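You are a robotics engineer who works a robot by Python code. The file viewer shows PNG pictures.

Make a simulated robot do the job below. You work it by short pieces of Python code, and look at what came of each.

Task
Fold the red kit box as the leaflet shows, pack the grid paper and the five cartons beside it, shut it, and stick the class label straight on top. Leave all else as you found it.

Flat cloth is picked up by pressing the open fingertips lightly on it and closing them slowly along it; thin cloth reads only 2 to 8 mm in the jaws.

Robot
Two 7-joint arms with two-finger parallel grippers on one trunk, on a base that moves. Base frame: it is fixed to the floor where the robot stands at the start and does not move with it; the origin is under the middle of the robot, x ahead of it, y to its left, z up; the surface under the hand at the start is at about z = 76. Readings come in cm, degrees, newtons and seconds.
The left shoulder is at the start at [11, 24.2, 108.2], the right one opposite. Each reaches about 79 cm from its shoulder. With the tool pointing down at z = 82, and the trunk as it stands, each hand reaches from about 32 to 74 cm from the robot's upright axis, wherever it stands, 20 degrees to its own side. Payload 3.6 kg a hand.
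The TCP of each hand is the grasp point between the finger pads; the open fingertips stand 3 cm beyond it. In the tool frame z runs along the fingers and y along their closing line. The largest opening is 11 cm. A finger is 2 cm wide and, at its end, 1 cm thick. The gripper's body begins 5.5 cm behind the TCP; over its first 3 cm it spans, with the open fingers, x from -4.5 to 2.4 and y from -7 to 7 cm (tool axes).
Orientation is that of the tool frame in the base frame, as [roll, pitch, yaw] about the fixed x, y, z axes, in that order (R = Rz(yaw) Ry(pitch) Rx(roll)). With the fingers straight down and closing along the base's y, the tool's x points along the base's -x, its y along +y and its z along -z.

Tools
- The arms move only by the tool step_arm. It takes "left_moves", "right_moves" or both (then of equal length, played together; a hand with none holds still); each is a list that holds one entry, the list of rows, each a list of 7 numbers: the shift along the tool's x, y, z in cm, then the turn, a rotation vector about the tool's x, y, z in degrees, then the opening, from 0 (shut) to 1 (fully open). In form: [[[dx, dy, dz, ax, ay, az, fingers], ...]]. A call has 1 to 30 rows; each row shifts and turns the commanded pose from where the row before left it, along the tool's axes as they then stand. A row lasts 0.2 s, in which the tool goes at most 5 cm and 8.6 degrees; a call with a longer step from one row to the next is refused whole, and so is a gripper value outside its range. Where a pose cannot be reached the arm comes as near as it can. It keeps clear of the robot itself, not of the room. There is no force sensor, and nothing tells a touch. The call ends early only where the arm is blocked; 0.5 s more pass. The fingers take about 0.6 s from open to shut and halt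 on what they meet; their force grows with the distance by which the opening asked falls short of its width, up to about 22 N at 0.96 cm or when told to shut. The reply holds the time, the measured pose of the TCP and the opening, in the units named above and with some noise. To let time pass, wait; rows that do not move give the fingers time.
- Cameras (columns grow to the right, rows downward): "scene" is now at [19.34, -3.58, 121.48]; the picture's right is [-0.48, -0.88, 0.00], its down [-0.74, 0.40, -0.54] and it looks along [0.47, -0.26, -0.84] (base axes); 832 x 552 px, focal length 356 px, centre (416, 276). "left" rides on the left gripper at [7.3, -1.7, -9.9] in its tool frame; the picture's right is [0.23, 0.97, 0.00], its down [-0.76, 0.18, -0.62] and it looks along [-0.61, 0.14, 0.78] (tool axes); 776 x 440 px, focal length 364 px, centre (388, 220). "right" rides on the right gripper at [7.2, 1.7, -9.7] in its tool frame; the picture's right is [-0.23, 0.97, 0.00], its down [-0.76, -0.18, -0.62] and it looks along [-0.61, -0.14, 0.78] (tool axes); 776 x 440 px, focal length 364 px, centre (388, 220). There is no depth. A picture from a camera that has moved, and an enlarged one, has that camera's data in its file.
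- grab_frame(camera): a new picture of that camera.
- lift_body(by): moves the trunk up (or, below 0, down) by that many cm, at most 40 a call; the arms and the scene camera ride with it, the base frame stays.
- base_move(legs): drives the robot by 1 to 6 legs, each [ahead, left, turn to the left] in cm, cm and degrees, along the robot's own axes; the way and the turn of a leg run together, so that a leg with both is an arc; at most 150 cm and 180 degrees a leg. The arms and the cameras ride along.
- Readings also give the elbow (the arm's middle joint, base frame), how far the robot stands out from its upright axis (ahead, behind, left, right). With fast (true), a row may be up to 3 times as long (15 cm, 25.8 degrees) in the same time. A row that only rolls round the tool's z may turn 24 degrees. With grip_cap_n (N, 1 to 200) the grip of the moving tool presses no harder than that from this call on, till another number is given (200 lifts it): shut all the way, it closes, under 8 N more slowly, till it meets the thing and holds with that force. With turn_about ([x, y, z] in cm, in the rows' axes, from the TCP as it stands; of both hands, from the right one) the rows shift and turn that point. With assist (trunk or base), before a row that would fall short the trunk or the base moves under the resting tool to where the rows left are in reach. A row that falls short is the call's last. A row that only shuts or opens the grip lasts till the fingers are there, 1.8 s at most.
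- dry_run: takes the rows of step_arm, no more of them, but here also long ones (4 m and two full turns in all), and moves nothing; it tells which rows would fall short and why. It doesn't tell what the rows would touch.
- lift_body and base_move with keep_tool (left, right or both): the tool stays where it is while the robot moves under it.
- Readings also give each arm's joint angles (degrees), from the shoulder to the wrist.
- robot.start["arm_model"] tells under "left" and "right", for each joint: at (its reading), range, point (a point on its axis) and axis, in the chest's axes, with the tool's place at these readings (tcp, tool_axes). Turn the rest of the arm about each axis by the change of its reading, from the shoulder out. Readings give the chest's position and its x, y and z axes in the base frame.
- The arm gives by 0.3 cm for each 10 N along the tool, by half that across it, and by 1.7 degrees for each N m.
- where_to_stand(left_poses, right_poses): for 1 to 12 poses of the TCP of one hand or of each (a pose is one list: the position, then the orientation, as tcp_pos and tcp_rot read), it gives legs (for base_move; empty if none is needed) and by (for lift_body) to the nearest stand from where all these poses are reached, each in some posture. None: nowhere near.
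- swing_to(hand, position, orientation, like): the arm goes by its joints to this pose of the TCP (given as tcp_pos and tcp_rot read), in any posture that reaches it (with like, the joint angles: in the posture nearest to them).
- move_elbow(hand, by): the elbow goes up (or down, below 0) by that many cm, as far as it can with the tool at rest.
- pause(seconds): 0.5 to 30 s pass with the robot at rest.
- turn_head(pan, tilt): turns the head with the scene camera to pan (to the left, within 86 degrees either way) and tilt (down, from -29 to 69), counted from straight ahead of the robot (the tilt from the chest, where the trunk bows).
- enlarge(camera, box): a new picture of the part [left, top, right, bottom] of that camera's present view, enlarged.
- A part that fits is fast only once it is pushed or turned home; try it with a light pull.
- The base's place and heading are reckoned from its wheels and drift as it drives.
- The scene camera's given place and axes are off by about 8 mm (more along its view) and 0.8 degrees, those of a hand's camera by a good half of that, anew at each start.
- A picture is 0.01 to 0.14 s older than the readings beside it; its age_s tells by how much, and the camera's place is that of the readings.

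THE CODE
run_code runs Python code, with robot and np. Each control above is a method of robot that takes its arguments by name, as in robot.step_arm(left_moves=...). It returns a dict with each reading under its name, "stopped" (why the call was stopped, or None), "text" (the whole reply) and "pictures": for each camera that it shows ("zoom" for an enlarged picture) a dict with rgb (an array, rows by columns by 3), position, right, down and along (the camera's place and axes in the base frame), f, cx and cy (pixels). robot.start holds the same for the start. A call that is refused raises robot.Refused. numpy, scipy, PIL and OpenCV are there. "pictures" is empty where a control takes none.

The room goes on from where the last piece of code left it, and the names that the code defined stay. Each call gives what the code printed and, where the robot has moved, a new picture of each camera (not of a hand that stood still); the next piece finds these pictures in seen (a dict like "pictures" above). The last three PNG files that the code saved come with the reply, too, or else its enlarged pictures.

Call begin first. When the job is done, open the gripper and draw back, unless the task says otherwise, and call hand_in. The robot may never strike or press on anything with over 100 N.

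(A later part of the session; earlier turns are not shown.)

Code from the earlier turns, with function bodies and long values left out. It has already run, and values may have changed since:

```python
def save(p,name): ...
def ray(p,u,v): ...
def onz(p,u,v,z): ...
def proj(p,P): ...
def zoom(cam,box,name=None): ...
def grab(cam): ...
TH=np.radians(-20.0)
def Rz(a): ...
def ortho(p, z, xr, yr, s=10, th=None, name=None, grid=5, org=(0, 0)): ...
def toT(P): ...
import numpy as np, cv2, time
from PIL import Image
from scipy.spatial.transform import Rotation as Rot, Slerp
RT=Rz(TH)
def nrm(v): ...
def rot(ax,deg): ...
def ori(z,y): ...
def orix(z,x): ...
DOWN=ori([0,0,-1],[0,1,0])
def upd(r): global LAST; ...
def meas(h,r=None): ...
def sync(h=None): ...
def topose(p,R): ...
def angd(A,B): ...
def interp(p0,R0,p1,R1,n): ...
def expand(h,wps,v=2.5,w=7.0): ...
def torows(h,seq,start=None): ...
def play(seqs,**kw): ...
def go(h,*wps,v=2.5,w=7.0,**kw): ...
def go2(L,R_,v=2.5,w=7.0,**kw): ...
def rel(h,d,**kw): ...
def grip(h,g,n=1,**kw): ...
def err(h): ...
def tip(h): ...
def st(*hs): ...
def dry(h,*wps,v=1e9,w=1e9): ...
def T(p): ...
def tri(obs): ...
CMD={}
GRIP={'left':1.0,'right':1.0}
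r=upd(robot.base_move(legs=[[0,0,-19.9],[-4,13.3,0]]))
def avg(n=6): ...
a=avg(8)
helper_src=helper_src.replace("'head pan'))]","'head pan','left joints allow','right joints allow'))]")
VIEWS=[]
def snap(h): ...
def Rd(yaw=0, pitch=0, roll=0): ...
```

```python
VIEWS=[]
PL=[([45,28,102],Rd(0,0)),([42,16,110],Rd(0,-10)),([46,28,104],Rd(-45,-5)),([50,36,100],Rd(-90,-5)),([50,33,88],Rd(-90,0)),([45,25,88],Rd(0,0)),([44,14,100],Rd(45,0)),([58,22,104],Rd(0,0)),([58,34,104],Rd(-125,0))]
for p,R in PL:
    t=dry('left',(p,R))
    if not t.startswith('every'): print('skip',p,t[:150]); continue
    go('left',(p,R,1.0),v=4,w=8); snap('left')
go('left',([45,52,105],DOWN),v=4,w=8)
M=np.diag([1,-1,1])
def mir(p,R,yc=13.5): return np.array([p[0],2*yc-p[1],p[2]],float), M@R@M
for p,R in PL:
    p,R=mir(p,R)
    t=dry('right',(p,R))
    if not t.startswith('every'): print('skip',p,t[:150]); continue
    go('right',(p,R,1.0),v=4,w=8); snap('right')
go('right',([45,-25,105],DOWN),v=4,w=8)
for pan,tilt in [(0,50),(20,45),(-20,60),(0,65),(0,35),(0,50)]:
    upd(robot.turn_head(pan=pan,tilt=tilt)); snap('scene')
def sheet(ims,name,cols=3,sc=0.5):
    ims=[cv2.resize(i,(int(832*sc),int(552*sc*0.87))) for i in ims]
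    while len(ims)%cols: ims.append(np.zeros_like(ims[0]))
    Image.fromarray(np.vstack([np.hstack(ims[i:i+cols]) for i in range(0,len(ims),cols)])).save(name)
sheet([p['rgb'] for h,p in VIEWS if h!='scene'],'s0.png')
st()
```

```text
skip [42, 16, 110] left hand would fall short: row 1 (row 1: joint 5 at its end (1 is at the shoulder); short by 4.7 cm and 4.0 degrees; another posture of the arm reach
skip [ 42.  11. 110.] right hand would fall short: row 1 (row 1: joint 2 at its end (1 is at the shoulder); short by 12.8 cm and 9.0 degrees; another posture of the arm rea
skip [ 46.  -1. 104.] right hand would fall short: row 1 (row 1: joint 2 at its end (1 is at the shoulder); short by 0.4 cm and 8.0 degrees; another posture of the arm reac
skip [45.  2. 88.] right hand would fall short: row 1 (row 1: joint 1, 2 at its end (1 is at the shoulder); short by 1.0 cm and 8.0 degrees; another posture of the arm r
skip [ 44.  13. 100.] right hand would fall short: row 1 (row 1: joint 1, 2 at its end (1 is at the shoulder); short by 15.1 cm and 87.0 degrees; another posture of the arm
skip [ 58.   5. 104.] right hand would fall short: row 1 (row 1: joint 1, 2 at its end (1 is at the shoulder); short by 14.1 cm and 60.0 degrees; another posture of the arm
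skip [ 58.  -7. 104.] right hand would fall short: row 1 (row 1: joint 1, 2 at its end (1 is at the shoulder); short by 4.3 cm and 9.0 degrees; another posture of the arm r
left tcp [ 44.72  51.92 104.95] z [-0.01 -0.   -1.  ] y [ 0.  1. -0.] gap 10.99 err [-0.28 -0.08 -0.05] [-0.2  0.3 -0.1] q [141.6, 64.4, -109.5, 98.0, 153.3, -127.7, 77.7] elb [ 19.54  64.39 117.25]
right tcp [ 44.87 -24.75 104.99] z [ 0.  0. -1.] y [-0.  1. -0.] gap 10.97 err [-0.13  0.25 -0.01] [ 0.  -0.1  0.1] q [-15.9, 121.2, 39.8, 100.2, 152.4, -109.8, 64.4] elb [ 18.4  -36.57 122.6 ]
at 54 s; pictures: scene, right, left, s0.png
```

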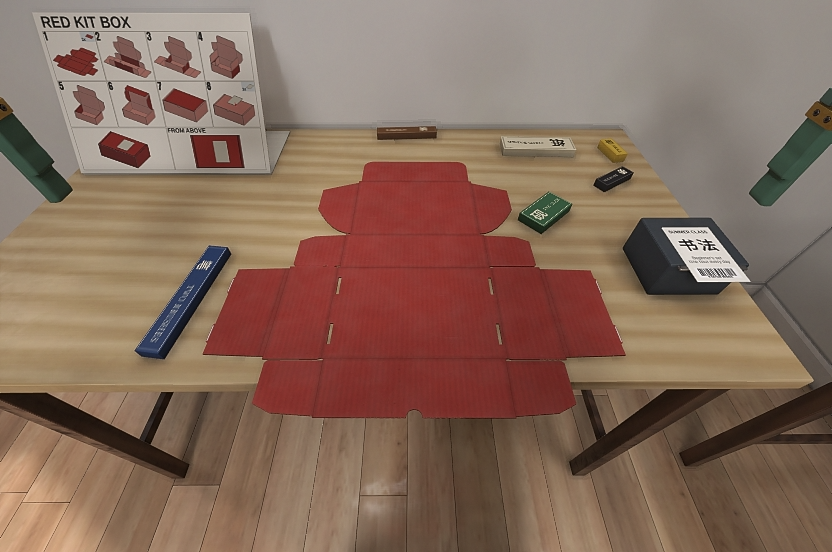

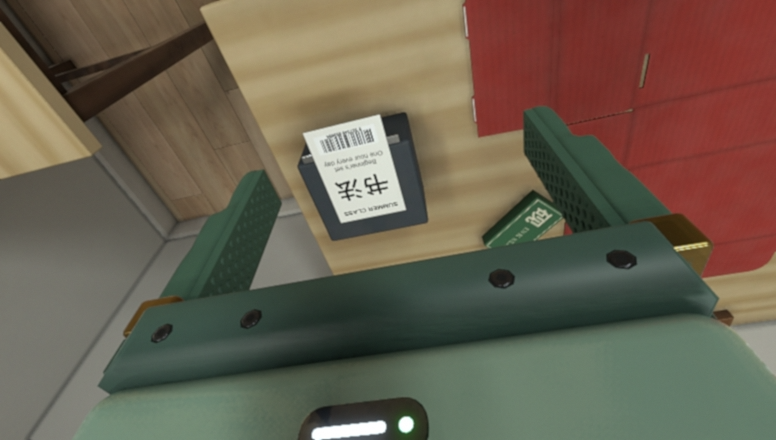

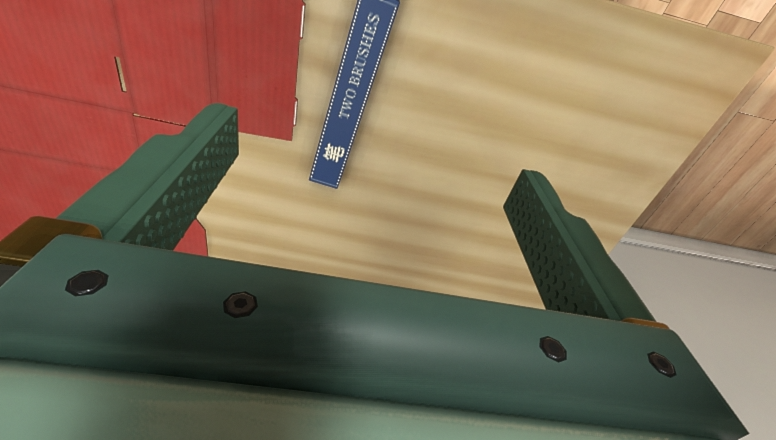

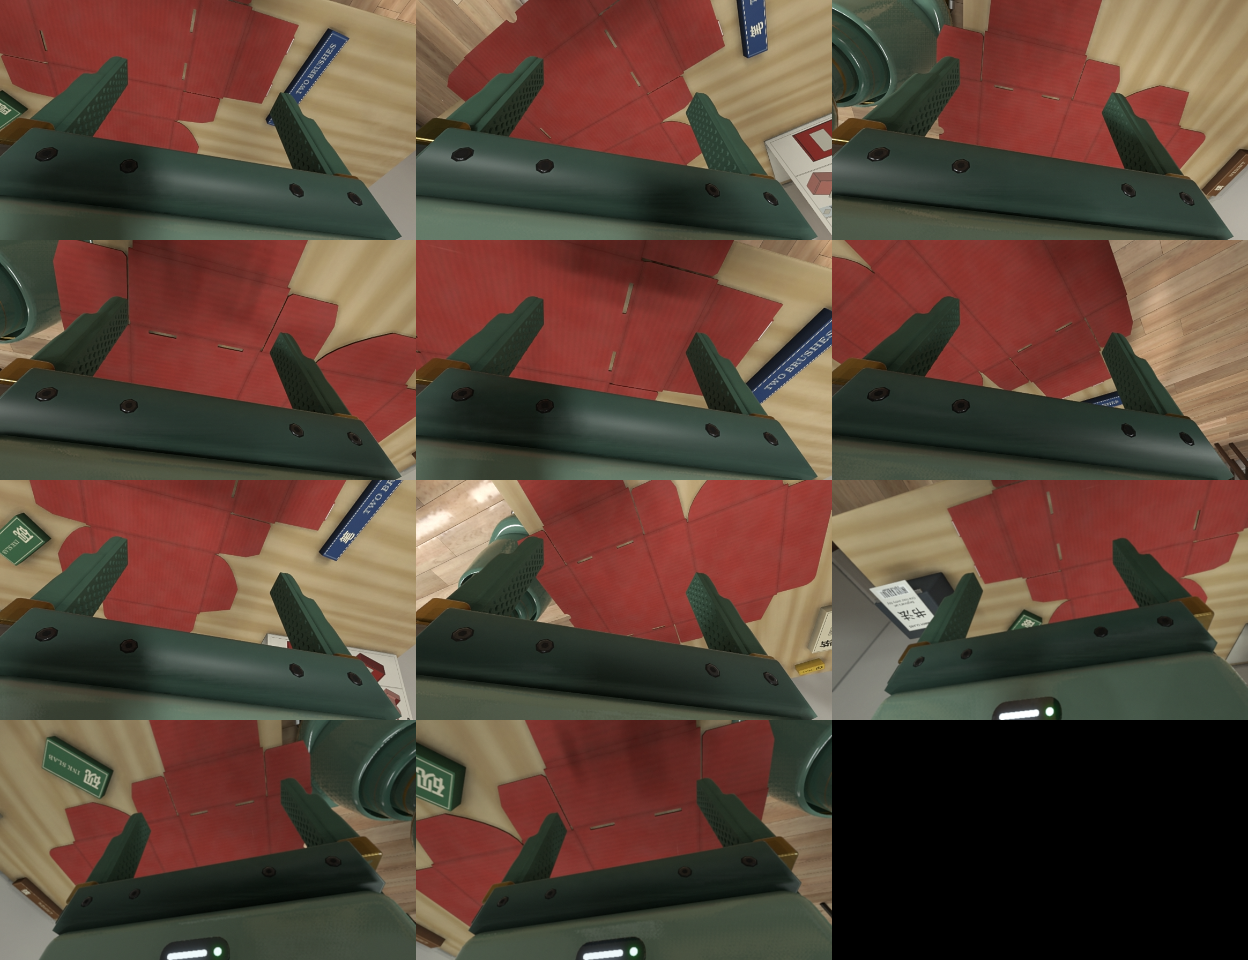

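```python
def swing(h,p,R,like=None):
    ps=topose(p,R); kw={} if like is None else {'like':[float(x) for x in like]}
    r=upd(robot.swing_to(hand=h,position=ps[:3],orientation=ps[3:],**kw))
    if r['stopped']: print('STOPPED',r['stopped']); sync(h); raise RuntimeError
    CMD[h]=(np.array(p,float),R); return r
swing('right',[52,-12,103],DOWN,like=[112,40,-86,90,138,-121,90])
st('right')
for p,R in [PL[i] for i in (0,2,3,5,6,7,8)]:
    p,R=mir(p,R)
    t=dry('right',(p,R))
    if not t.startswith('every'): print('skip',p,t[:250]); continue
    go('right',(p,R,1.0),v=4,w=8); snap('right')
go('right',([48,-20,102],DOWN),v=4,w=8)
st()
```

```text
right tcp [ 51.99 -12.05 103.12] z [-0.  0. -1.] y [-0.01  1.    0.  ] gap 10.97 err [-0.01 -0.05  0.12] [0.1 0.  0.4] q [120.4, 44.3, -89.0, 88.9, 147.3, -128.2, 92.2] elb [ 30.84 -30.16 115.48]
left tcp [ 44.7   51.91 104.97] z [-0. -0. -1.] y [ 0.  1. -0.] gap 10.99 err [-0.3  -0.09 -0.03] [-0.2  0.1 -0.1] q [142.5, 64.3, -110.3, 98.0, 153.5, -127.6, 77.5] elb [ 19.87  64.81 117.17]
right tcp [ 47.9  -20.27 102.06] z [ 0.  0. -1.] y [-0.  1.  0.] gap 10.97 err [-0.1  -0.27  0.06] [ 0.  -0.2  0.2] q [135.8, 58.5, -108.3, 98.7, 146.7, -118.3, 78.9] elb [ 23.45 -36.07 117.48]
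at 76 s; pictures: scene, right
```

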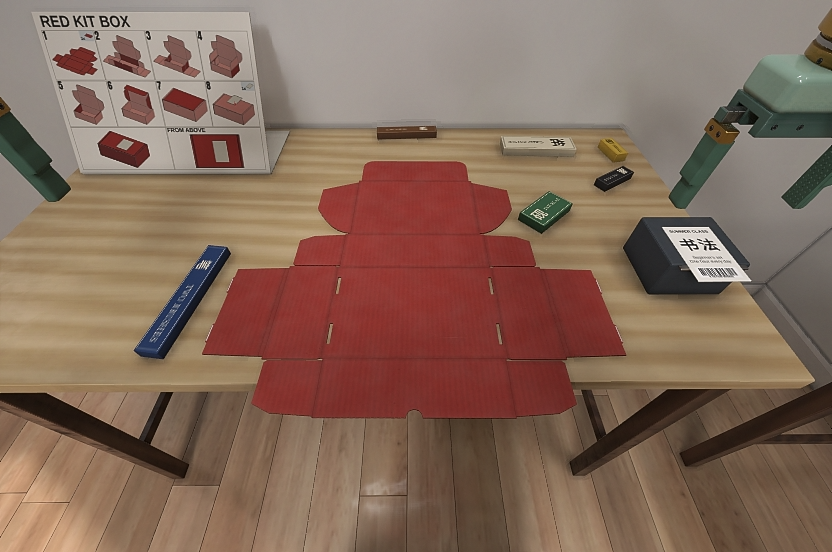

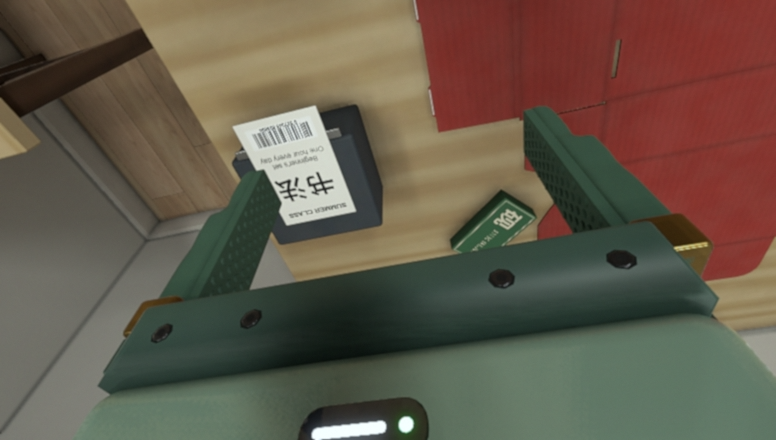

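```python
from scipy.optimize import least_squares
from scipy import ndimage as ndi
def redness(rgb):
    f=rgb.astype(np.float32)+3; return f[...,1]/f[...,0]
def outline(p):
    f=cv2.GaussianBlur(p['rgb'].astype(np.float32),(0,0),0.6)+3
    q=f[...,1]/f[...,0]
    m=(q<0.58).astype(np.uint8)
    n,lab,stt,_=cv2.connectedComponentsWithStats(m)
    m=np.isin(lab,[i for i in range(1,n) if stt[i,4]>1500]).astype(np.uint8)
    bad=cv2.dilate((q>0.97).astype(np.uint8),np.ones((9,9),np.uint8))>0
    cs,_=cv2.findContours(m,cv2.RETR_LIST,cv2.CHAIN_APPROX_NONE)
    pts=np.vstack([c[:,0] for c in cs]); H,W=m.shape
    pts=pts[(pts[:,0]>4)&(pts[:,0]<W-5)&(pts[:,1]>4)&(pts[:,1]<H-5)]
    pts=pts[~bad[pts[:,1],pts[:,0]]]
    G=cv2.GaussianBlur(f[...,1],(0,0),1.0); gy,gx=np.gradient(G)
    g=np.stack([gx[pts[:,1],pts[:,0]],gy[pts[:,1],pts[:,0]]],1); gn=np.linalg.norm(g,axis=1); ok=gn>4; pts=pts[ok]; g=g[ok]/gn[ok,None]
    s=np.arange(-3,3.01,0.25)
    X=pts[:,None,:]+s[None,:,None]*g[:,None,:]
    prof=ndi.map_coordinates(f[...,1],[X[...,1],X[...,0]],order=1)
    lo=prof[:,:2].mean(1);hi=prof[:,-2:].mean(1); mid=(lo+hi)/2
    idx=np.argmax(prof>mid[:,None],1); ok=(idx>0)&(hi-lo>35)
    i=np.arange(len(pts))[ok]; k=idx[ok]
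    t=s[k-1]+0.25*(mid[ok]-prof[i,k-1])/(prof[i,k]-prof[i,k-1])
    return (pts[ok]+t[:,None]*g[ok]+0.5)[::3]
OUT=[outline(p) for h,p in VIEWS]
def adj(p,c):
    A=np.stack([p['right'],p['down'],p['along']],1)
    q=dict(p); q['position']=p['position']+A@c[:3]
    B=A@Rot.from_rotvec(np.radians(c[3:6])).as_matrix()
    q['right'],q['down'],q['along']=B.T
    return q
def backp(p,uv,z):
    d=p['along']+np.outer((uv[:,0]-p['cx'])/p['f'],p['right'])+np.outer((uv[:,1]-p['cy'])/p['f'],p['down'])
    t=(z-p['position'][2])/d[:,2]
    return p['position']+d*t[:,None],t
names=['side_v','in_u','ear_v','front_u','tuck_u','tuck_v','flap_v','f1','f2','bear_u','slot_v0','slot_v1']
d0=np.array([30.4,8.1,21.2,-17,41.3,11.7,19.5,30.6,33.0,16.4,12.3,12.8])
def segs(d):
    a=dict(zip(names,d)); S=[]
    S+=[((-7.8,a['side_v']),(-6.5,a['side_v'])),((-2,a['side_v']),(2,a['side_v'])),((6.5,a['side_v']),(7.8,a['side_v']))]
    S+=[((a['in_u'],23),(a['in_u'],30)),((-a['in_u'],23),(-a['in_u'],30))]
    S+=[((9.8,a['ear_v']),(14.5,a['ear_v'])),((-9.8,a['ear_v']),(-12,a['ear_v']))]
    S+=[((a['front_u'],2),(a['front_u'],12.5)),((a['tuck_u'],0),(a['tuck_u'],9.5)),((34.5,a['tuck_v']),(39,a['tuck_v'])),((25.5,a['flap_v']),(30,a['flap_v']))]
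    S+=[((a['f1'],19.2),(a['f2'],12.6)),((a['bear_u'],14.5),(a['bear_u'],18))]
    return np.array(S,float)
def segdist(P,S):
    A=S[:,0];D=S[:,1]-A;L=np.linalg.norm(D,axis=1);D=D/L[:,None]
    r=P[:,None,:]-A[None]; t=(r*D).sum(-1); n=r[...,0]*D[:,1]-r[...,1]*D[:,0]
    return t/L,n
CI={'left':0,'right':1,'scene':2}
def unpack(x): return x[:18].reshape(3,6),x[18:22],x[22:22+len(d0)],x[22+len(d0):].reshape(-1,6)
def local(x,i,uv):
    C,b,d,E=unpack(x); h,p=VIEWS[i]
    P,t=backp(adj(p,C[CI[h]]+E[i]),uv,b[3]); Q=(P[:,:2]-b[:2])@Rz(np.radians(b[2]))[:2,:2]; Q[:,1]=abs(Q[:,1]); return Q,t
x=np.r_[np.zeros(18),49.3,13.5,0,76.2,d0,np.zeros(6*len(VIEWS))]
for thr in (1.2,0.7,0.4,0.25):
    AS=[]
    for i,uv in enumerate(OUT):
        Q,_=local(x,i,uv); t,n=segdist(Q,segs(unpack(x)[2])); c=np.where((t>0)&(t<1),abs(n),99); j=c.argmin(1); ok=c.min(1)<thr; AS.append((uv[ok],j[ok]))
    def res(x):
        C,b,d,E=unpack(x); S=segs(d); r=[]
        for i,(uv,j) in enumerate(AS):
            Q,dep=local(x,i,uv); t,n=segdist(Q,S); r.append(n[np.arange(len(j)),j]/(0.1+dep/400))
        r.append((C/np.array([[.5,.5,.5,.5,.5,.5]]*2+[[.8,.8,1,.8,.8,.8]])).ravel()); r.append((E/np.array([.1,.1,.1,.15,.15,.15])).ravel()); r.append((d-d0)/1)
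        return np.concatenate(r)
    sol=least_squares(res,x,max_nfev=8); x=sol.x
    print(thr,sum(len(a[1]) for a in AS),np.sqrt(np.mean(sol.fun**2)))
C,b,d,E=unpack(x); print(C); print(b); print(dict(zip(names,d.round(2)))); print(E.std(0))
cov=np.linalg.inv(sol.jac.T@sol.jac); print(np.sqrt(np.diag(cov))[:22])
```

```text
1.2 2677 0.6129997626162201
0.7 3241 0.24292762513795596
0.4 3228 0.23667360662948422
0.25 3228 0.2372309533575663
[[ 0.25  0.26  0.31  0.59 -0.1  -0.05]
 [-0.18  0.3  -1.21 -0.11 -0.22  0.44]
 [ 0.11 -0.74  0.7   0.15  0.41  0.13]]
[50.43 13.33  0.11 76.04]
{'side_v': np.float64(30.52), 'in_u': np.float64(8.3), 'ear_v': np.float64(21.31), 'front_u': np.float64(-17.02), 'tuck_u': np.float64(41.78), 'tuck_v': np.float64(11.8), 'flap_v': np.float64(19.66), 'f1': np.float64(30.98), 'f2': np.float64(33.33), 'bear_u': np.float64(16.63), 'slot_v0': np.float64(12.3), 'slot_v1': np.float64(12.8)}
[0.04 0.03 0.05 0.03 0.05 0.05]
[0.08 0.15 0.18 0.09 0.11 0.12 0.07 0.15 0.18 0.09 0.1  0.11 0.11 0.16 0.18 0.08 0.11 0.11 0.04 0.04 0.13 0.24]
at 76 s; pictures: none, as the robot has not moved
```

```python
CAL={h:C[CI[h]].copy() for h in CI}
def cam(h,p=None):
    return adj(T(p if p is not None else grab(h)),CAL[h])
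def czoom(h,box,name=None): return cam(h,zoom(h,box,name))
for h in ('left','right'):
    raw=T(grab(h)); c=adj(raw,CAL[h]); p,R=meas(h)
    for sy in (-1,1):
        for sx in (1,-1):
            P=p+R@np.array([sx*1.0,sy*5.5,3.0]); print(h,sx,sy,proj(raw,P),proj(c,P))
a=zoom('left',[130,80,330,193])['rgb'];b_=zoom('left',[460,140,660,253])['rgb'];c_=zoom('right',[150,140,350,253])['rgb'];d_=zoom('right',[480,80,680,193])['rgb']
print(a.shape)
Image.fromarray(np.vstack([np.hstack([a,b_]),np.hstack([c_,d_])])).save('z0.png')
```

```text
left 1 -1 [247.82 111.81] [239.03 106.17]
left -1 -1 [248.13 158.64] [239.94 154.53]
left 1 1 [522.2  170.52] [519.41 166.95]
left -1 1 [501.97 208.47] [499.15 206.12]
right 1 -1 [243.94 171.22] [260.03 168.47]
right -1 -1 [265.15 209.45] [278.95 204.04]
right 1 1 [520.82 112.11] [514.96 111.75]
right -1 1 [521.08 159.45] [516.03 155.4 ]
(440, 776, 3)
at 76 s; pictures: z0.png
```

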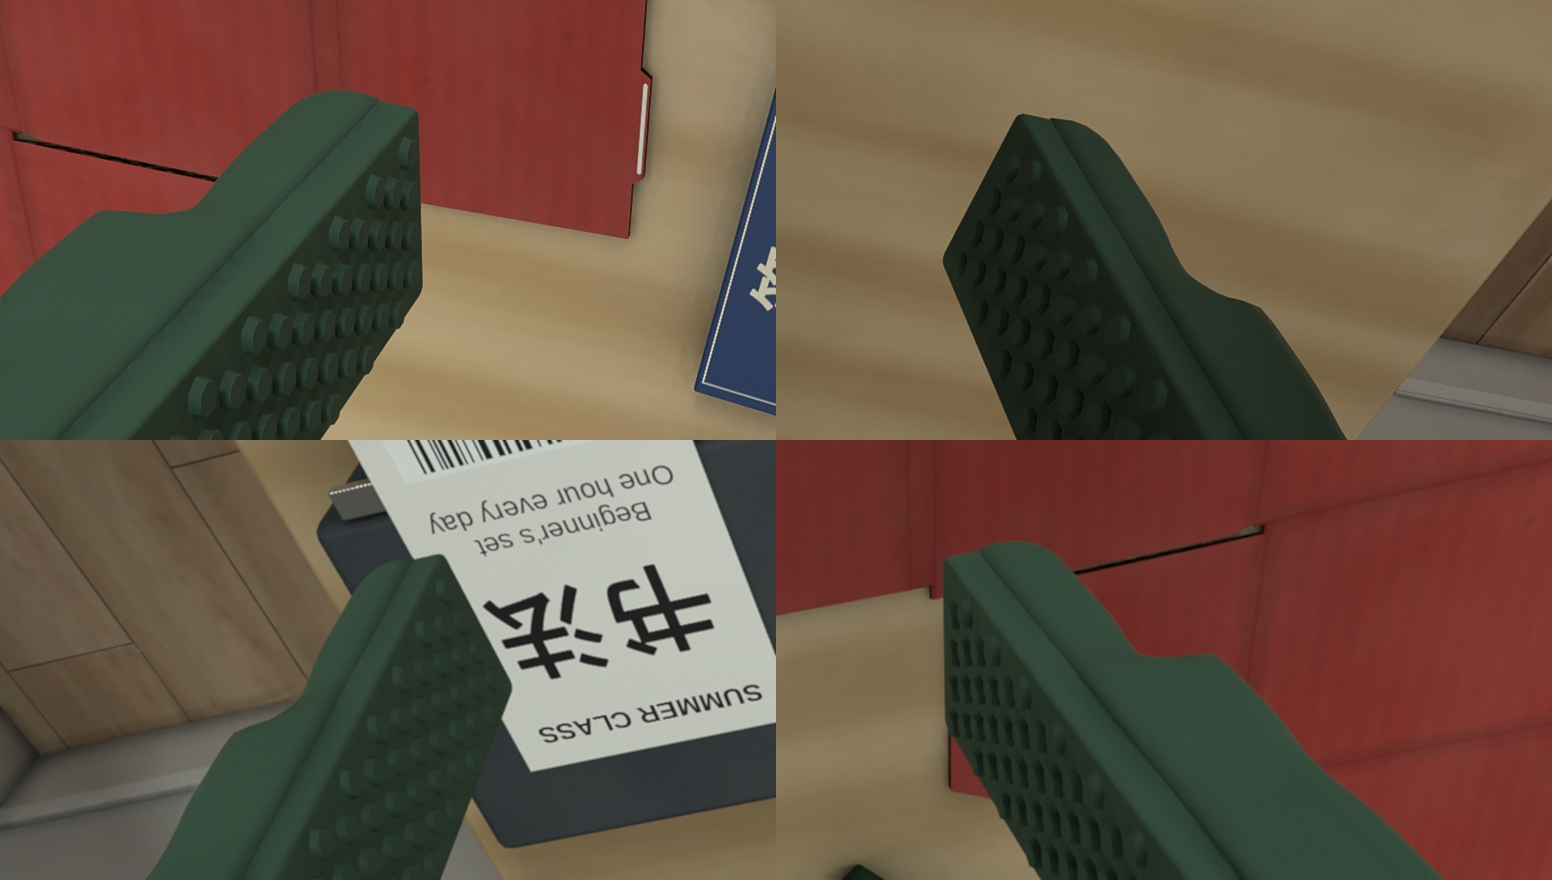

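```python
FO={'left':[((1,-1),(237.2,108.6)),((-1,-1),(238.8,154.2)),((1,1),(522.9,169.4)),((-1,1),(503.3,207.3))],
    'right':[((1,-1),(264.2,169.6)),((-1,-1),(282,203.9)),((1,1),(523.6,110.4))]}
RAW={h:(T(grab(h)),meas(h)) for h in FO}
def res2(y):
    x=y[:-3]; g=y[-3:]; r=[res(x)]; C=unpack(x)[0]
    for h in FO:
        raw,(p,R)=RAW[h]; c=adj(raw,C[CI[h]])
        for (sx,sy),uv in FO[h]: r.append((proj(c,p+R@np.array([sx*g[0],sy*g[1],g[2]]))-uv)/0.8)
    r.append((g-[0.95,5.55,3.0])/0.08)
    return np.concatenate(r)
sol=least_squares(res2,np.r_[x,0.95,5.55,3.0],max_nfev=6); x2=sol.x[:-3]
C,b,d,E=unpack(x2); print(C,b,sol.x[-3:],sol.fun[-17:-3]*0.8,dict(zip(names,d.round(2))))
CAL={h:C[CI[h]].copy() for h in CI}
S=cam('scene'); 
Zs=czoom('scene',[190,145,640,435])
ortho(Zs,76.15,(30,95),(-20,47),s=16,th=0,name='o0.png');
for pitch,yaw in [(60,0),(60,-30),(60,-50),(70,-45)]:
    print(pitch,yaw,dry('left',([35,30,95],Rd(yaw,pitch)),([31,19,75.5],Rd(yaw,pitch)))[:300])
```

```text
[[ 0.18  0.2   0.34  0.58 -0.05 -0.11]
 [-0.42  0.3  -1.17 -0.14 -0.13  0.4 ]
 [ 0.21 -0.75  0.71  0.14  0.35  0.05]] [50.46 13.28  0.23 75.99] [0.96 5.59 3.  ] [ 0.47 -0.87 -0.2   0.24 -0.25  0.26 -0.52  0.01 -1.06 -0.49 -0.83 -0.43 -0.43  1.36] {'side_v': np.float64(30.55), 'in_u': np.float64(8.31), 'ear_v': np.float64(21.33), 'front_u': np.float64(-17.03), 'tuck_u': np.float64(41.8), 'tuck_v': np.float64(11.81), 'flap_v': np.float64(19.68), 'f1': np.float64(31.0), 'f2': np.float64(33.35), 'bear_u': np.float64(16.63), 'slot_v0': np.float64(12.3), 'slot_v1': np.float64(12.8)}
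60 0 left hand would fall short: row 1, 2 (row 1: joint 4 at its end (1 is at the shoulder); short by 12.3 cm and 28.0 degrees; the last pose is in reach with the trunk moved by 10.0 cm; with assist the robot looks for a place from which the rows are in reach)
60 -30 left hand would fall short: row 1, 2 (row 1: joint 4 at its end (1 is at the shoulder); short by 11.4 cm and 29.0 degrees; another posture of the arm reaches the last pose; with assist the robot looks for a place from which the rows are in reach)
60 -50 left hand would fall short: row 1, 2 (row 1: joint 4 at its end (1 is at the shoulder); short by 9.3 cm and 27.0 degrees; another posture of the arm reaches the last pose; with assist the robot looks for a place from which the rows are in reach)
70 -45 left hand would fall short: row 1, 2 (row 1: joint 4 at its end (1 is at the shoulder); short by 11.2 cm and 35.0 degrees; another posture of the arm reaches the last pose; with assist the robot looks for a place from which the rows are in reach)
at 76 s; pictures: scene, o0.png
```

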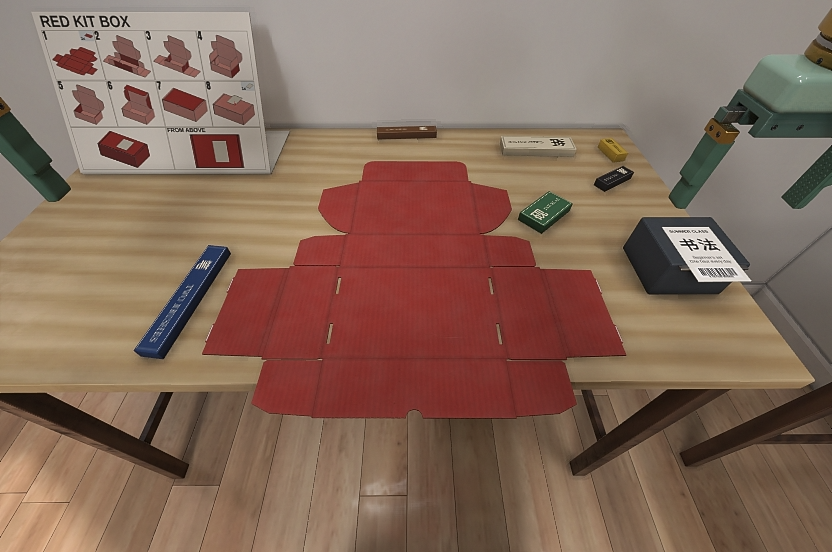

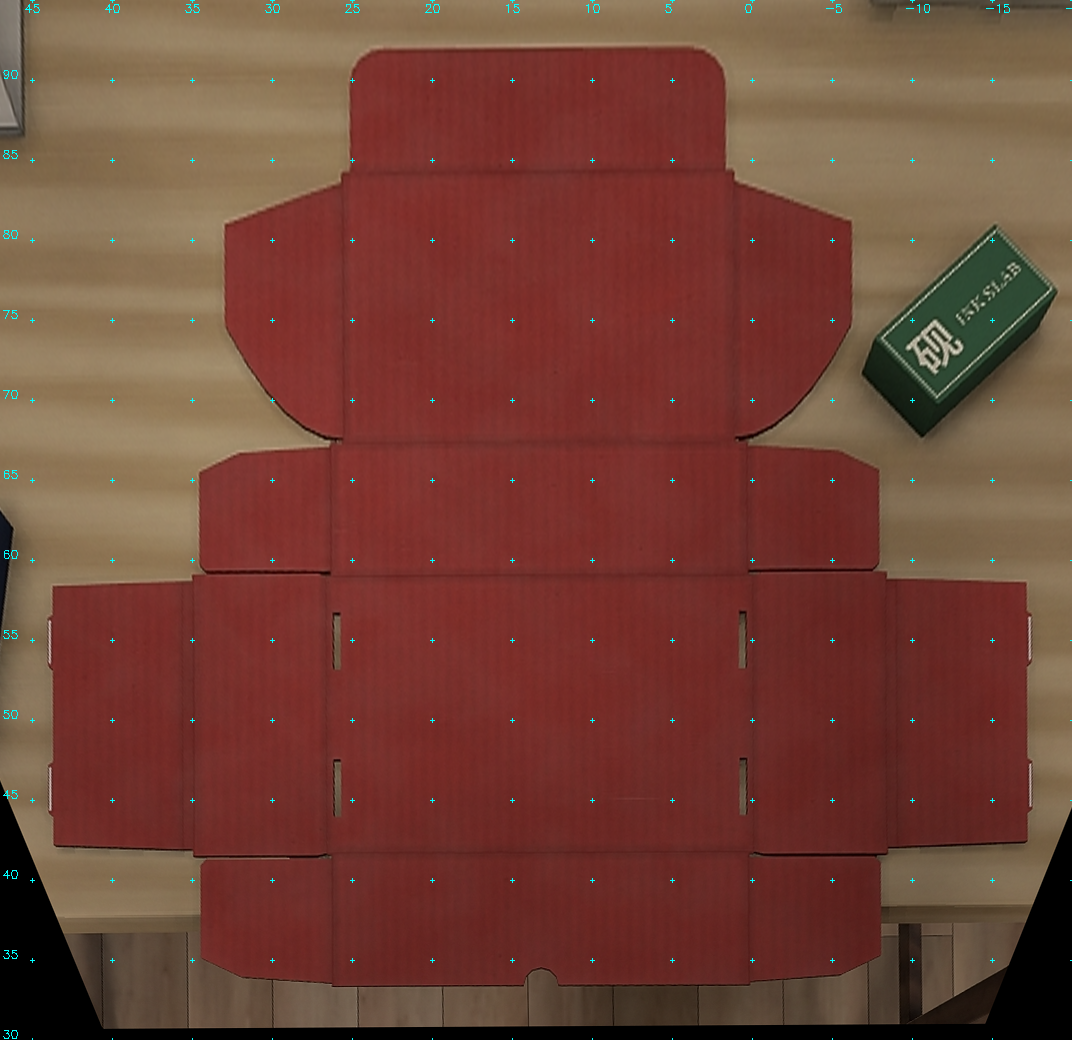

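```python
kin_src=r'''
AM=robot.start['arm_model']
def chest(r=None):
    r=r or LAST
    return RT.T@np.array(r['chest position']), RT.T@np.array(r['chest axes']).T
def _rod(a,t):
    K=np.array([[0,-a[2],a[1]],[a[2],0,-a[0]],[-a[1],a[0],0]]); return np.eye(3)+np.sin(t)*K+(1-np.cos(t))*K@K
_AM={h:dict(at=np.array(m['at']),pt=np.array(m['point']),ax=np.array([nrm(a) for a in m['axis']]),tcp=np.array(m['tcp']),R=np.array(m['tool_axes']).T,rng=np.array(m['range'])) for h,m in AM.items()}
def fk(h,q,ch=None):
    m=_AM[h]; t,R=ch or chest(); t=t.copy(); pts=[];axs=[]
    for i in range(7):
        pts.append(R@m['pt'][i]+t); axs.append(R@m['ax'][i])
        Q=_rod(m['ax'][i],np.radians(q[i]-m['at'][i])); t=t+R@(m['pt'][i]-Q@m['pt'][i]); R=R@Q
    return R@m['tcp']+t,R@m['R'],np.array(pts),np.array(axs)
def ik(h,p,R,q0,ch=None,it=60,mid=0.02):
    m=_AM[h]; q=np.array(q0,float); lo,hi=m['rng'].T; c=(lo+hi)/2; hw=(hi-lo)/2
    for k in range(it):
        pp,RR,pts,axs=fk(h,q,ch)
        e=np.r_[p-pp,20*Rot.from_matrix(R@RR.T).as_rotvec()]
        J=np.vstack([np.cross(axs,pp-pts).T,20*axs.T])
        Ji=J.T@np.linalg.inv(J@J.T+1.0*np.eye(6))
        g=-((q-c)/hw)**5*mid*5
        dq=Ji@e+((np.eye(7)-Ji@J)@g if k<it-10 else 0)
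        dq=np.degrees(dq); s=min(1,15/max(1e-9,abs(dq).max())); q=np.clip(q+dq*s,lo+1,hi-1)
        if k>5 and np.linalg.norm(e)<0.02 and abs(dq).max()<0.3: break
    pp,RR,pts,axs=fk(h,q,ch)
    return q,np.linalg.norm(p-pp)+angd(R,RR)/3,np.minimum(q-lo,hi-q).min(),pts
def qnow(h): return np.array(LAST[h+'_joint angles'])
def chshift(dx=0,dy=0,dz=0):
    t,R=chest(); return t+np.array([dx,dy,dz]),R
def pathik(h,wps,ch=None,q0=None,start=None,show=True):
    q=qnow(h) if q0 is None else q0; p,R=start or CMD[h]; ok=True
    for wp in wps:
        p1=np.array(wp[0],float);R1=R if len(wp)<2 or wp[1] is None else wp[1]
        n=max(1,int(np.linalg.norm(p1-p)/6),int(angd(R,R1)/15)); worst=0;mm=999
        for a,b in interp(p,R,p1,R1,n):
            q,e,mg,pts=ik(h,a,b,q,ch,it=25); worst=max(worst,e); mm=min(mm,mg)
        if show: print('  ',p1,'err %.1f margin %.0f'%(worst,mm),q.round(0),'elb',pts[3].round(0),'wr',pts[5].round(0))
        ok&=worst<0.3; p,R=p1,R1
    return ok,q
'''
exec(kin_src)
for h in ('left','right'):
    p,R,pts,_=fk(h,qnow(h)); print(p,meas(h)[0],angd(R,meas(h)[1])); print(pts)
print(chest())
for dx in (0,-6,-12):
  print('dx',dx)
  for pitch,yaw in [(55,0),(55,-35)]:
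    pathik('left',[([45,35,95],DOWN),([36,22,84],Rd(yaw,30)),([32,19,75.5],Rd(yaw,pitch)),([38,19,83],Rd(yaw/2,20)),([47,19,83],Rd(0,0))],ch=chshift(dx))
  pathik('right',[([56,5,90],DOWN),([56,5,79],DOWN)],ch=chshift(dx))
```

```text
[ 44.67  51.85 105.19] [ 44.7   51.91 104.97] 0.05695615393106829
[[  6.65  30.56 108.32]
 [  6.58  37.36 108.32]
 [  9.7   45.83 110.82]
 [ 19.52  64.43 117.37]
 [ 28.48  62.09 120.14]
 [ 44.72  51.92 124.19]
 [ 44.7   51.9  118.7 ]]
[ 47.79 -20.14 102.2 ] [ 47.9  -20.27 102.06] 0.1505057746399428
[[  7.02  -4.18 108.32]
 [  7.09 -10.98 108.32]
 [ 11.36 -18.92 110.85]
 [ 23.79 -35.97 117.21]
 [ 32.58 -32.4  119.06]
 [ 47.68 -20.11 121.2 ]
 [ 47.71 -20.12 115.7 ]]
(array([  4.95,  13.17, 108.79]), array([[ 0.97, -0.01,  0.25],
       [ 0.01,  1.  ,  0.  ],
       [-0.25,  0.  ,  0.97]]))
dx 0
   [45. 35. 95.] err 0.0 margin 17 [ 121.   48. -100.  111.  135. -107.   95.] elb [ 29.  59. 114.] wr [ 45.  35. 114.]
   [36. 22. 84.] err 0.0 margin 5 [ 105.   25. -110.  139.   84. -110.  154.] elb [ 36.  48. 108.] wr [ 27.  22. 100.]
   [32.  19.  75.5] err 0.0 margin 13 [  52.   22. -102.  131.   33. -144.  150.] elb [24. 47. 84.] wr [16. 19. 86.]
   [38. 19. 83.] err 0.0 margin 9 [  75.   23.  -78.  127.   99. -138.  144.] elb [33. 47. 94.] wr [ 32.  19. 101.]
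   [47. 19. 83.] err 0.0 margin 42 [  85.   19.  -76.   95.  114. -121.  113.] elb [35. 45. 99.] wr [ 47.  19. 102.]
   [45. 35. 95.] err 0.0 margin 17 [ 121.   48. -100.  111.  135. -107.   95.] elb [ 29.  59. 114.] wr [ 45.  35. 114.]
   [36. 22. 84.] err 0.0 margin 2 [ 91.  42. -97. 142.  71. -91.  97.] elb [ 31.  56. 102.] wr [ 28.  27. 100.]
   [32.  19.  75.5] err 0.0 margin 6 [  57.   42. -104.  138.    4.  -82.  100.] elb [23. 56. 90.] wr [19. 28. 86.]
   [38. 19. 83.] err 0.0 margin 5 [  80.   28.  -83.  129.   91. -119.  118.] elb [33. 50. 97.] wr [ 32.  21. 101.]
   [47. 19. 83.] err 0.0 margin 43 [  91.   20.  -84.   95.  114. -113.  110.] elb [ 36.  46. 101.] wr [ 47.  19. 102.]
   [56.  5. 90.] err 0.0 margin 23 [ 108.   18.  -95.   74.  128. -106.   90.] elb [ 38. -17. 110.] wr [ 56.   5. 109.]
   [56.  5. 79.] err 0.0 margin 39 [ 95.  16. -93.  70. 113. -97.  85.] elb [ 37. -17. 103.] wr [56.  5. 98.]
dx -6
   [45. 35. 95.] err 0.0 margin 19 [ 118.   41.  -98.   95.  135. -109.   87.] elb [ 25.  56. 114.] wr [ 45.  35. 114.]
   [36. 22. 84.] err 0.0 margin 15 [ 103.   29. -105.  129.   82. -104.  138.] elb [ 29.  50. 107.] wr [ 27.  22. 100.]
   [32.  19.  75.5] err 0.0 margin 18 [  64.   23. -104.  126.   37. -130.  147.] elb [23. 47. 89.] wr [16. 19. 86.]
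   [38. 19. 83.] err 0.0 margin 18 [  83.   24.  -82.  116.   93. -120.  127.] elb [28. 48. 98.] wr [ 32.  19. 101.]
   [47. 19. 83.] err 0.0 margin 37 [  88.   14.  -77.   78.  112. -117.  100.] elb [ 30.  43. 100.] wr [ 47.  19. 102.]
   [45. 35. 95.] err 0.0 margin 19 [ 118.   41.  -98.   95.  135. -109.   87.] elb [ 25.  56. 114.] wr [ 45.  35. 114.]
   [36. 22. 84.] err 0.0 margin 13 [ 90.  42. -92. 131.  74. -85.  83.] elb [ 25.  56. 102.] wr [ 28.  27. 100.]
   [32.  19.  75.5] err 0.0 margin 13 [ 58.  43. -93. 131.  10. -71.  90.] elb [17. 57. 90.] wr [19. 28. 86.]
   [38. 19. 83.] err 0.0 margin 14 [  82.   27.  -80.  118.   89. -111.  104.] elb [27. 49. 98.] wr [ 32.  21. 101.]
   [47. 19. 83.] err 0.0 margin 38 [  90.   15.  -80.   78.  113. -114.   99.] elb [ 31.  43. 101.] wr [ 47.  19. 102.]
   [56.  5. 90.] err 0.0 margin 23 [ 103.    7.  -85.   48.  123. -113.   78.] elb [ 32. -12. 108.] wr [ 56.   5. 109.]
   [56.  5. 79.] err 0.0 margin 28 [  91.    5.  -83.   42.  108. -101.   69.] elb [ 32. -10. 102.] wr [56.  5. 98.]
dx -12
   [45. 35. 95.] err 0.0 margin 21 [ 114.   33.  -95.   76.  134. -113.   79.] elb [ 22.  52. 113.] wr [ 45.  35. 114.]
   [36. 22. 84.] err 0.0 margin 27 [ 100.   29. -100.  117.   80.  -98.  123.] elb [ 23.  50. 105.] wr [ 27.  22. 100.]
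   [32.  19.  75.5] err 0.0 margin 26 [  69.   24. -100.  118.   34. -115.  137.] elb [18. 48. 91.] wr [16. 19. 86.]
   [38. 19. 83.] err 0.0 margin 28 [  85.   22.  -80.  103.   90. -112.  113.] elb [23. 47. 99.] wr [ 32.  19. 101.]
   [47. 19. 83.] err 0.0 margin 29 [  90.    6.  -75.   55.  108. -114.   84.] elb [ 25.  38. 101.] wr [ 47.  19. 102.]
   [45. 35. 95.] err 0.0 margin 21 [ 114.   33.  -95.   76.  134. -113.   79.] elb [ 22.  52. 113.] wr [ 45.  35. 114.]
   [36. 22. 84.] err 0.0 margin 26 [ 88.  39. -87. 118.  77. -81.  70.] elb [ 19.  55. 101.] wr [ 28.  27. 100.]
   [32.  19.  75.5] err 0.0 margin 22 [ 59.  41. -86. 122.  16. -61.  81.] elb [13. 56. 90.] wr [19. 28. 86.]
   [38. 19. 83.] err 0.0 margin 25 [  85.   25.  -80.  105.   88. -103.   91.] elb [22. 48. 99.] wr [ 32.  21. 101.]
   [47. 19. 83.] err 0.0 margin 29 [  92.    6.  -79.   55.  110. -111.   83.] elb [ 25.  38. 102.] wr [ 47.  19. 102.]
   [56.  5. 90.] err 2.7 margin 6 [ 104.  -10.  -71.    8.  105. -109.   54.] elb [ 25.  -2. 109.] wr [ 53.   4. 109.]
   [56.  5. 79.] err 3.9 margin 20 [ 91.  -3. -70.  23.  94. -99.  56.] elb [ 25.  -6. 102.] wr [52.  4. 98.]
at 76 s; pictures: none, as the robot has not moved
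```

```python
def settle(h,k=0.3):
    # in free air: nudge my record of the commanded pose toward the reading
    e,w=err(h); p,R=CMD[h]; CMD[h]=(p+k*e,Rot.from_rotvec(np.radians(w)*k).as_matrix()@R)
def fgo(h,*wps,**kw):
    r=go(h,*wps,**kw); e,w=err(h)
    if np.linalg.norm(e)>0.7 or np.linalg.norm(w)>1.5: print('!! large error',h,e,w)
    else: settle(h)
    return r
fgo('right',([51,5,92],DOWN,0.8)); fgo('right',([51,5,84],DOWN)); fgo('right',([51,5,81],DOWN)); fgo('right',([51,5,80],DOWN))
for z in (79.7,79.5,79.3,79.15,79.0,78.85,78.7):
    go('right',([51,5,z],DOWN)); print(z,meas('right')[0],*err('right'))
```

```text
79.7 [50.99  5.05 79.75] [-0.01  0.05  0.05] [-0.   0.1 -0. ]
79.5 [50.8   4.89 79.67] [-0.2  -0.11  0.17] [ 0.1 -0.  -0. ]
79.3 [50.89  5.14 79.35] [-0.11  0.14  0.05] [ 0.1 -0.  -0. ]
79.15 [51.14  5.05 79.3 ] [0.14 0.05 0.15] [-0.   0.2 -0. ]
79.0 [51.13  5.05 79.3 ] [0.13 0.05 0.3 ] [-0.   0.1 -0. ]
78.85 [51.13  5.05 79.3 ] [0.13 0.05 0.45] [-0.   0.1 -0. ]
78.7 [51.13  5.05 79.29] [0.13 0.05 0.59] [ 0.1 -0.1  0. ]
at 85 s; pictures: scene, right
```

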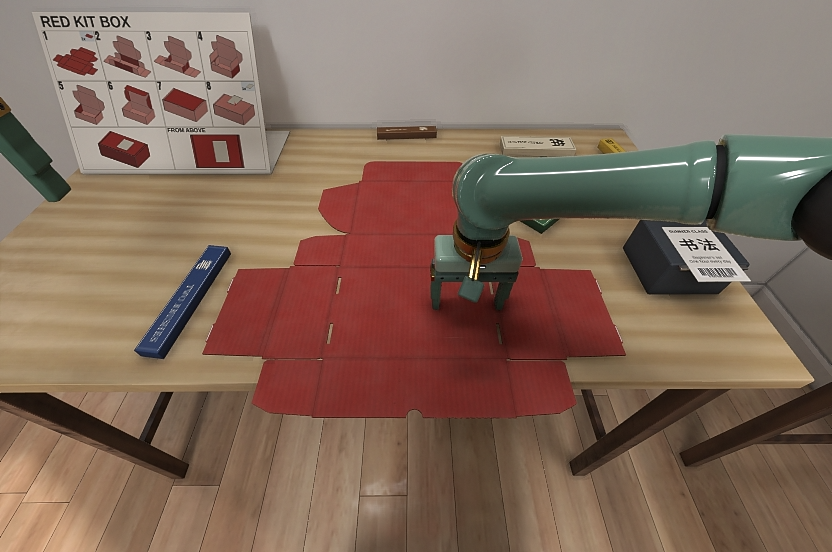

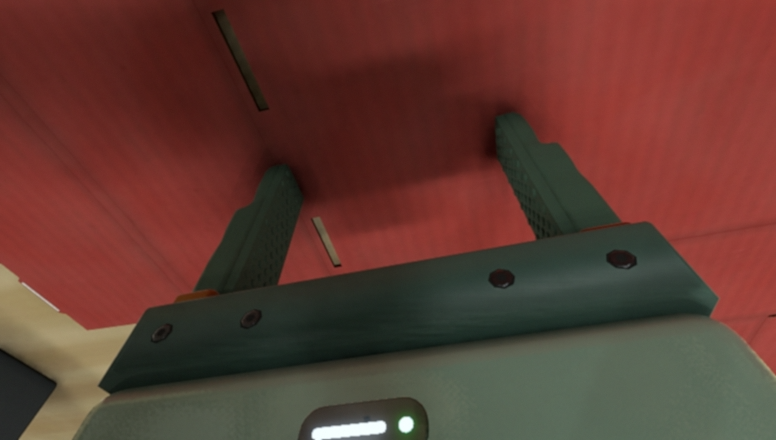

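```python
go('right',([51,5,78.85],DOWN))
BX=dict(X=50.42,Y=13.28,yaw=0.2)
def front_pose(phi,Y=22.0,r=6.5,beta=None,Xc=41.72,zc=76.05):
    if beta is None: beta=float(np.clip(95-phi,5,55))
    R=Rd(0,beta); a=np.radians(phi); dirw=np.array([-np.cos(a),0,np.sin(a)]); nout=np.array([-np.sin(a),0,-np.cos(a)])
    Cc=np.array([Xc,Y,zc])
    if beta<90-phi: P=Cc+8.3*dirw+0.1*nout; loc=np.array([-1,0,3-(8.3-r)])
    else: P=Cc+r*dirw+0.1*nout; loc=np.array([-1,0,3.0])
    return P-R@loc,R
p0,R0=front_pose(-8); print(p0)
pre=p0-3.0*R0[:,2]
wps=[([45,38,95],DOWN,0.0),([38,26,88],Rd(0,15)),([31,22,80],Rd(0,45)),(pre,R0)]
print(dry('left',*wps)); 
fgo('left',*wps,v=3.5,w=8); st('left')
```

```text
[31.96 22.   74.66]
left hand would fall short: row 3, 4 (row 3: joint 4 at its end (1 is at the shoulder); short by 6.2 cm and 16.0 degrees; the last pose is in reach with the trunk moved by 10.0 cm; with assist the robot looks for a place from which the rows are in reach)
NOTE ['left hand out of reach, approached as far as the arm can: row 12 (row 12: joint 4 at its end (1 is at the shoulder); short by 0.6 cm and 2.0 degrees)']
!! large error left [5.3  1.98 7.97] [ 0.  27.1 -0. ]
left tcp [34.8  23.98 84.36] z [ 0.47  0.   -0.88] y [0. 1. 0.] gap 0.0 err [5.3  1.98 7.97] [ 0.  27.1 -0. ] q [116.2, 25.4, -119.0, 143.5, 81.9, -98.6, 154.3] elb [ 35.47  48.76 112.53]
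at 89 s; pictures: scene, left
```

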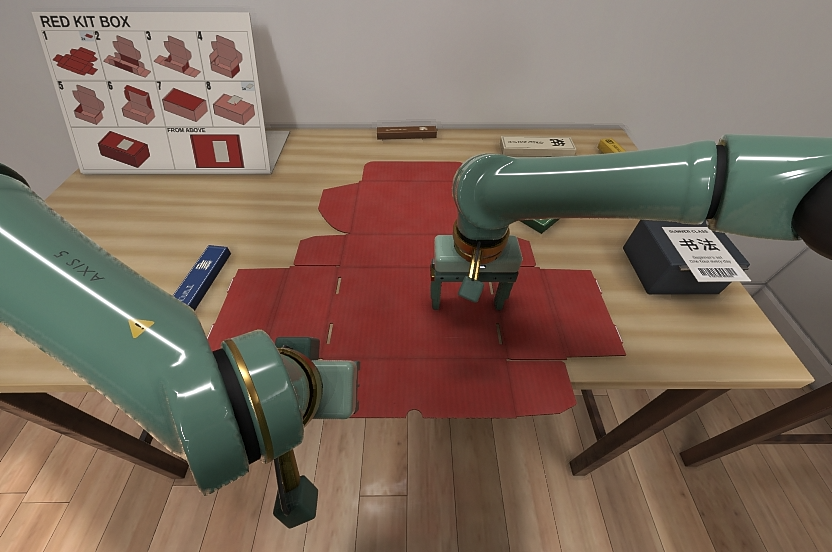

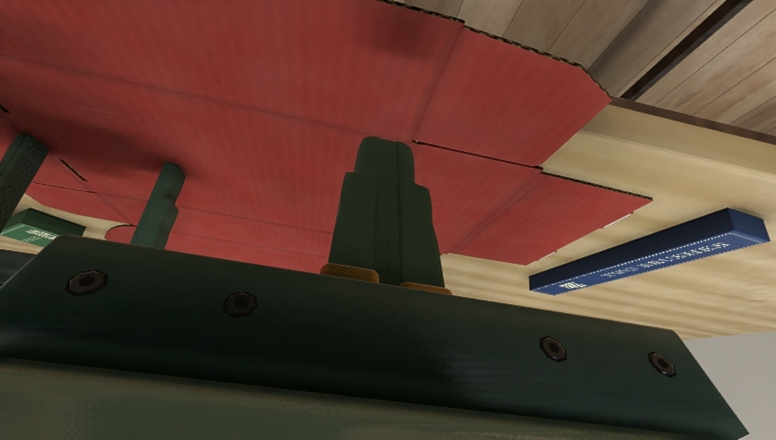

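```python
sync('left')
def play(seqs,check=True,**kw):
    n=max(len(s) for s in seqs.values())
    seqs={h:s+[s[-1]]*(n-len(s)) for h,s in seqs.items()}
    r=None
    for i in range(0,n,30):
        args={h+'_moves':[torows(h,s[i:i+30])] for h,s in seqs.items()}
        if check:
            t=robot.dry_run(**args)['text']
            if not t.startswith('every'): print('DRY',i,t); raise RuntimeError('would fall short')
        r=upd(robot.step_arm(**args,**kw))
        for h,s in seqs.items():
            e=s[i:i+30][-1]; CMD[h]=(e[0],e[1]); GRIP[h]=e[2]
        extra=[l for l in r['text'].split('\n') if not any(l.startswith(k) for k in ('clock','left_','right_','trunk travel','robot x','stands out','chest','head pan','left joints allow','right joints allow'))]
        if extra: print('NOTE',extra)
        if r['stopped'] or any('out of reach' in l for l in extra):
            print('STOPPED',r['stopped'])
            for h in seqs: sync(h)
            raise RuntimeError('stopped')
    return r
wps=[([33,22,83],Rd(0,15)),([29.5,22,80.5],Rd(0,10)),([29.5,22,75],Rd(0,20)),([30.5,22,74.5],Rd(0,40)),(p0-1.0*R0[:,2],R0),(p0,R0)]
print(dry('left',*wps,v=3,w=8))
seq=[front_pose(f) for f in range(0,131,10)]
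print(dry('left',*wps,*seq))
```

```text
left hand would fall short: row 8, 9, 10, 11 (row 8: the arm would meet the robot's body; short by 0.2 cm and 3.0 degrees; the last pose is in reach with the trunk moved by 5.0 cm; with assist the robot looks for a place from which the rows are in reach)
left hand would fall short: row 4, 5, 6, 7, 8, 9, 10, 11, 12 (row 4: the arm would meet the robot's body; short by 0.6 cm and 10.0 degrees; another posture of the arm reaches the last pose; with assist the robot looks for a place from which the rows are in reach)
at 89 s; pictures: scene
```

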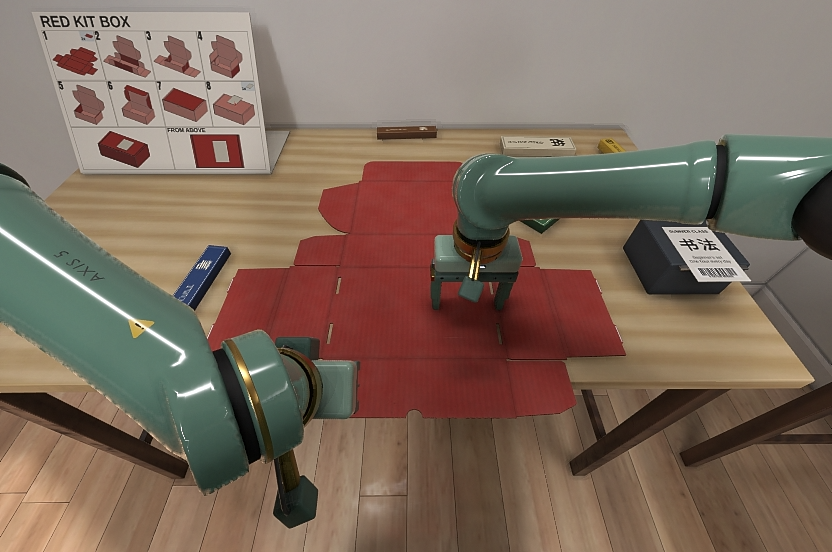

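```python
go('right',([51,5,82],DOWN),([52,-8,95],DOWN))
go('left',([38,30,90],Rd(0,10)),([46,45,98],DOWN))
def base(legs,**kw):
    r=upd(robot.base_move(legs=legs,**kw)); 
    if r['stopped']: print('STOPPED',r['stopped'])
    upd(robot.pause(seconds=0.5)); sync(); print('robot',RT.T@np.r_[LAST['robot x, y, heading'][:2],0],LAST['robot x, y, heading'][2]+20)
base([[-6,0,0]])
DD=d.copy()
def fitblank(ps,b0,z=76.0,sel=None):
    bb=np.array(b0,float); S=segs(DD)
    P=np.vstack([backp(p,outline(p),z)[0] for p in ps])[:,:2]
    def loc(bb,P): 
        Q=(P-bb[:2])@Rz(np.radians(bb[2]))[:2,:2]; Q[:,1]=abs(Q[:,1]); return Q
    if sel is not None: S=S[sel]
    for thr in (1.5,0.8,0.4,0.25):
        t,n=segdist(loc(bb,P),S); c=np.where((t>0)&(t<1),abs(n),99); j=c.argmin(1); ok=c.min(1)<thr
        s=least_squares(lambda y: segdist(loc(y,P[ok]),S)[1][np.arange(ok.sum()),j[ok]],bb); bb=s.x
    return bb,ok.sum(),np.sqrt(np.mean(s.fun**2)).round(3)
for h in ('scene','left','right'): print(h,fitblank([cam(h)],[50.4,13.3,0.2]))
st()
```

```text
robot [-10.57  12.99   0.  ] 0.8000000000000007
scene (array([50.43, 13.23,  0.13]), np.int64(182), np.float64(0.062))
left (array([50.49, 13.22,  0.17]), np.int64(93), np.float64(0.063))
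right (array([50.5 , 13.1 ,  0.01]), np.int64(95), np.float64(0.057))
left tcp [39.99 45.35 98.05] z [ 0.01 -0.   -1.  ] y [ 0.  1. -0.] gap 0.0 err [0. 0. 0.] [0. 0. 0.] q [133.7, 59.4, -111.2, 106.0, 139.9, -109.2, 78.5] elb [ 16.84  63.16 116.25]
right tcp [45.93 -7.96 95.08] z [-0. -0. -1.] y [-0.  1.  0.] gap 8.79 err [0. 0. 0.] [0. 0. 0.] q [123.5, 40.3, -106.2, 94.3, 136.4, -103.2, 84.1] elb [ 26.15 -28.84 115.89]
at 96 s; pictures: scene, right, left
```

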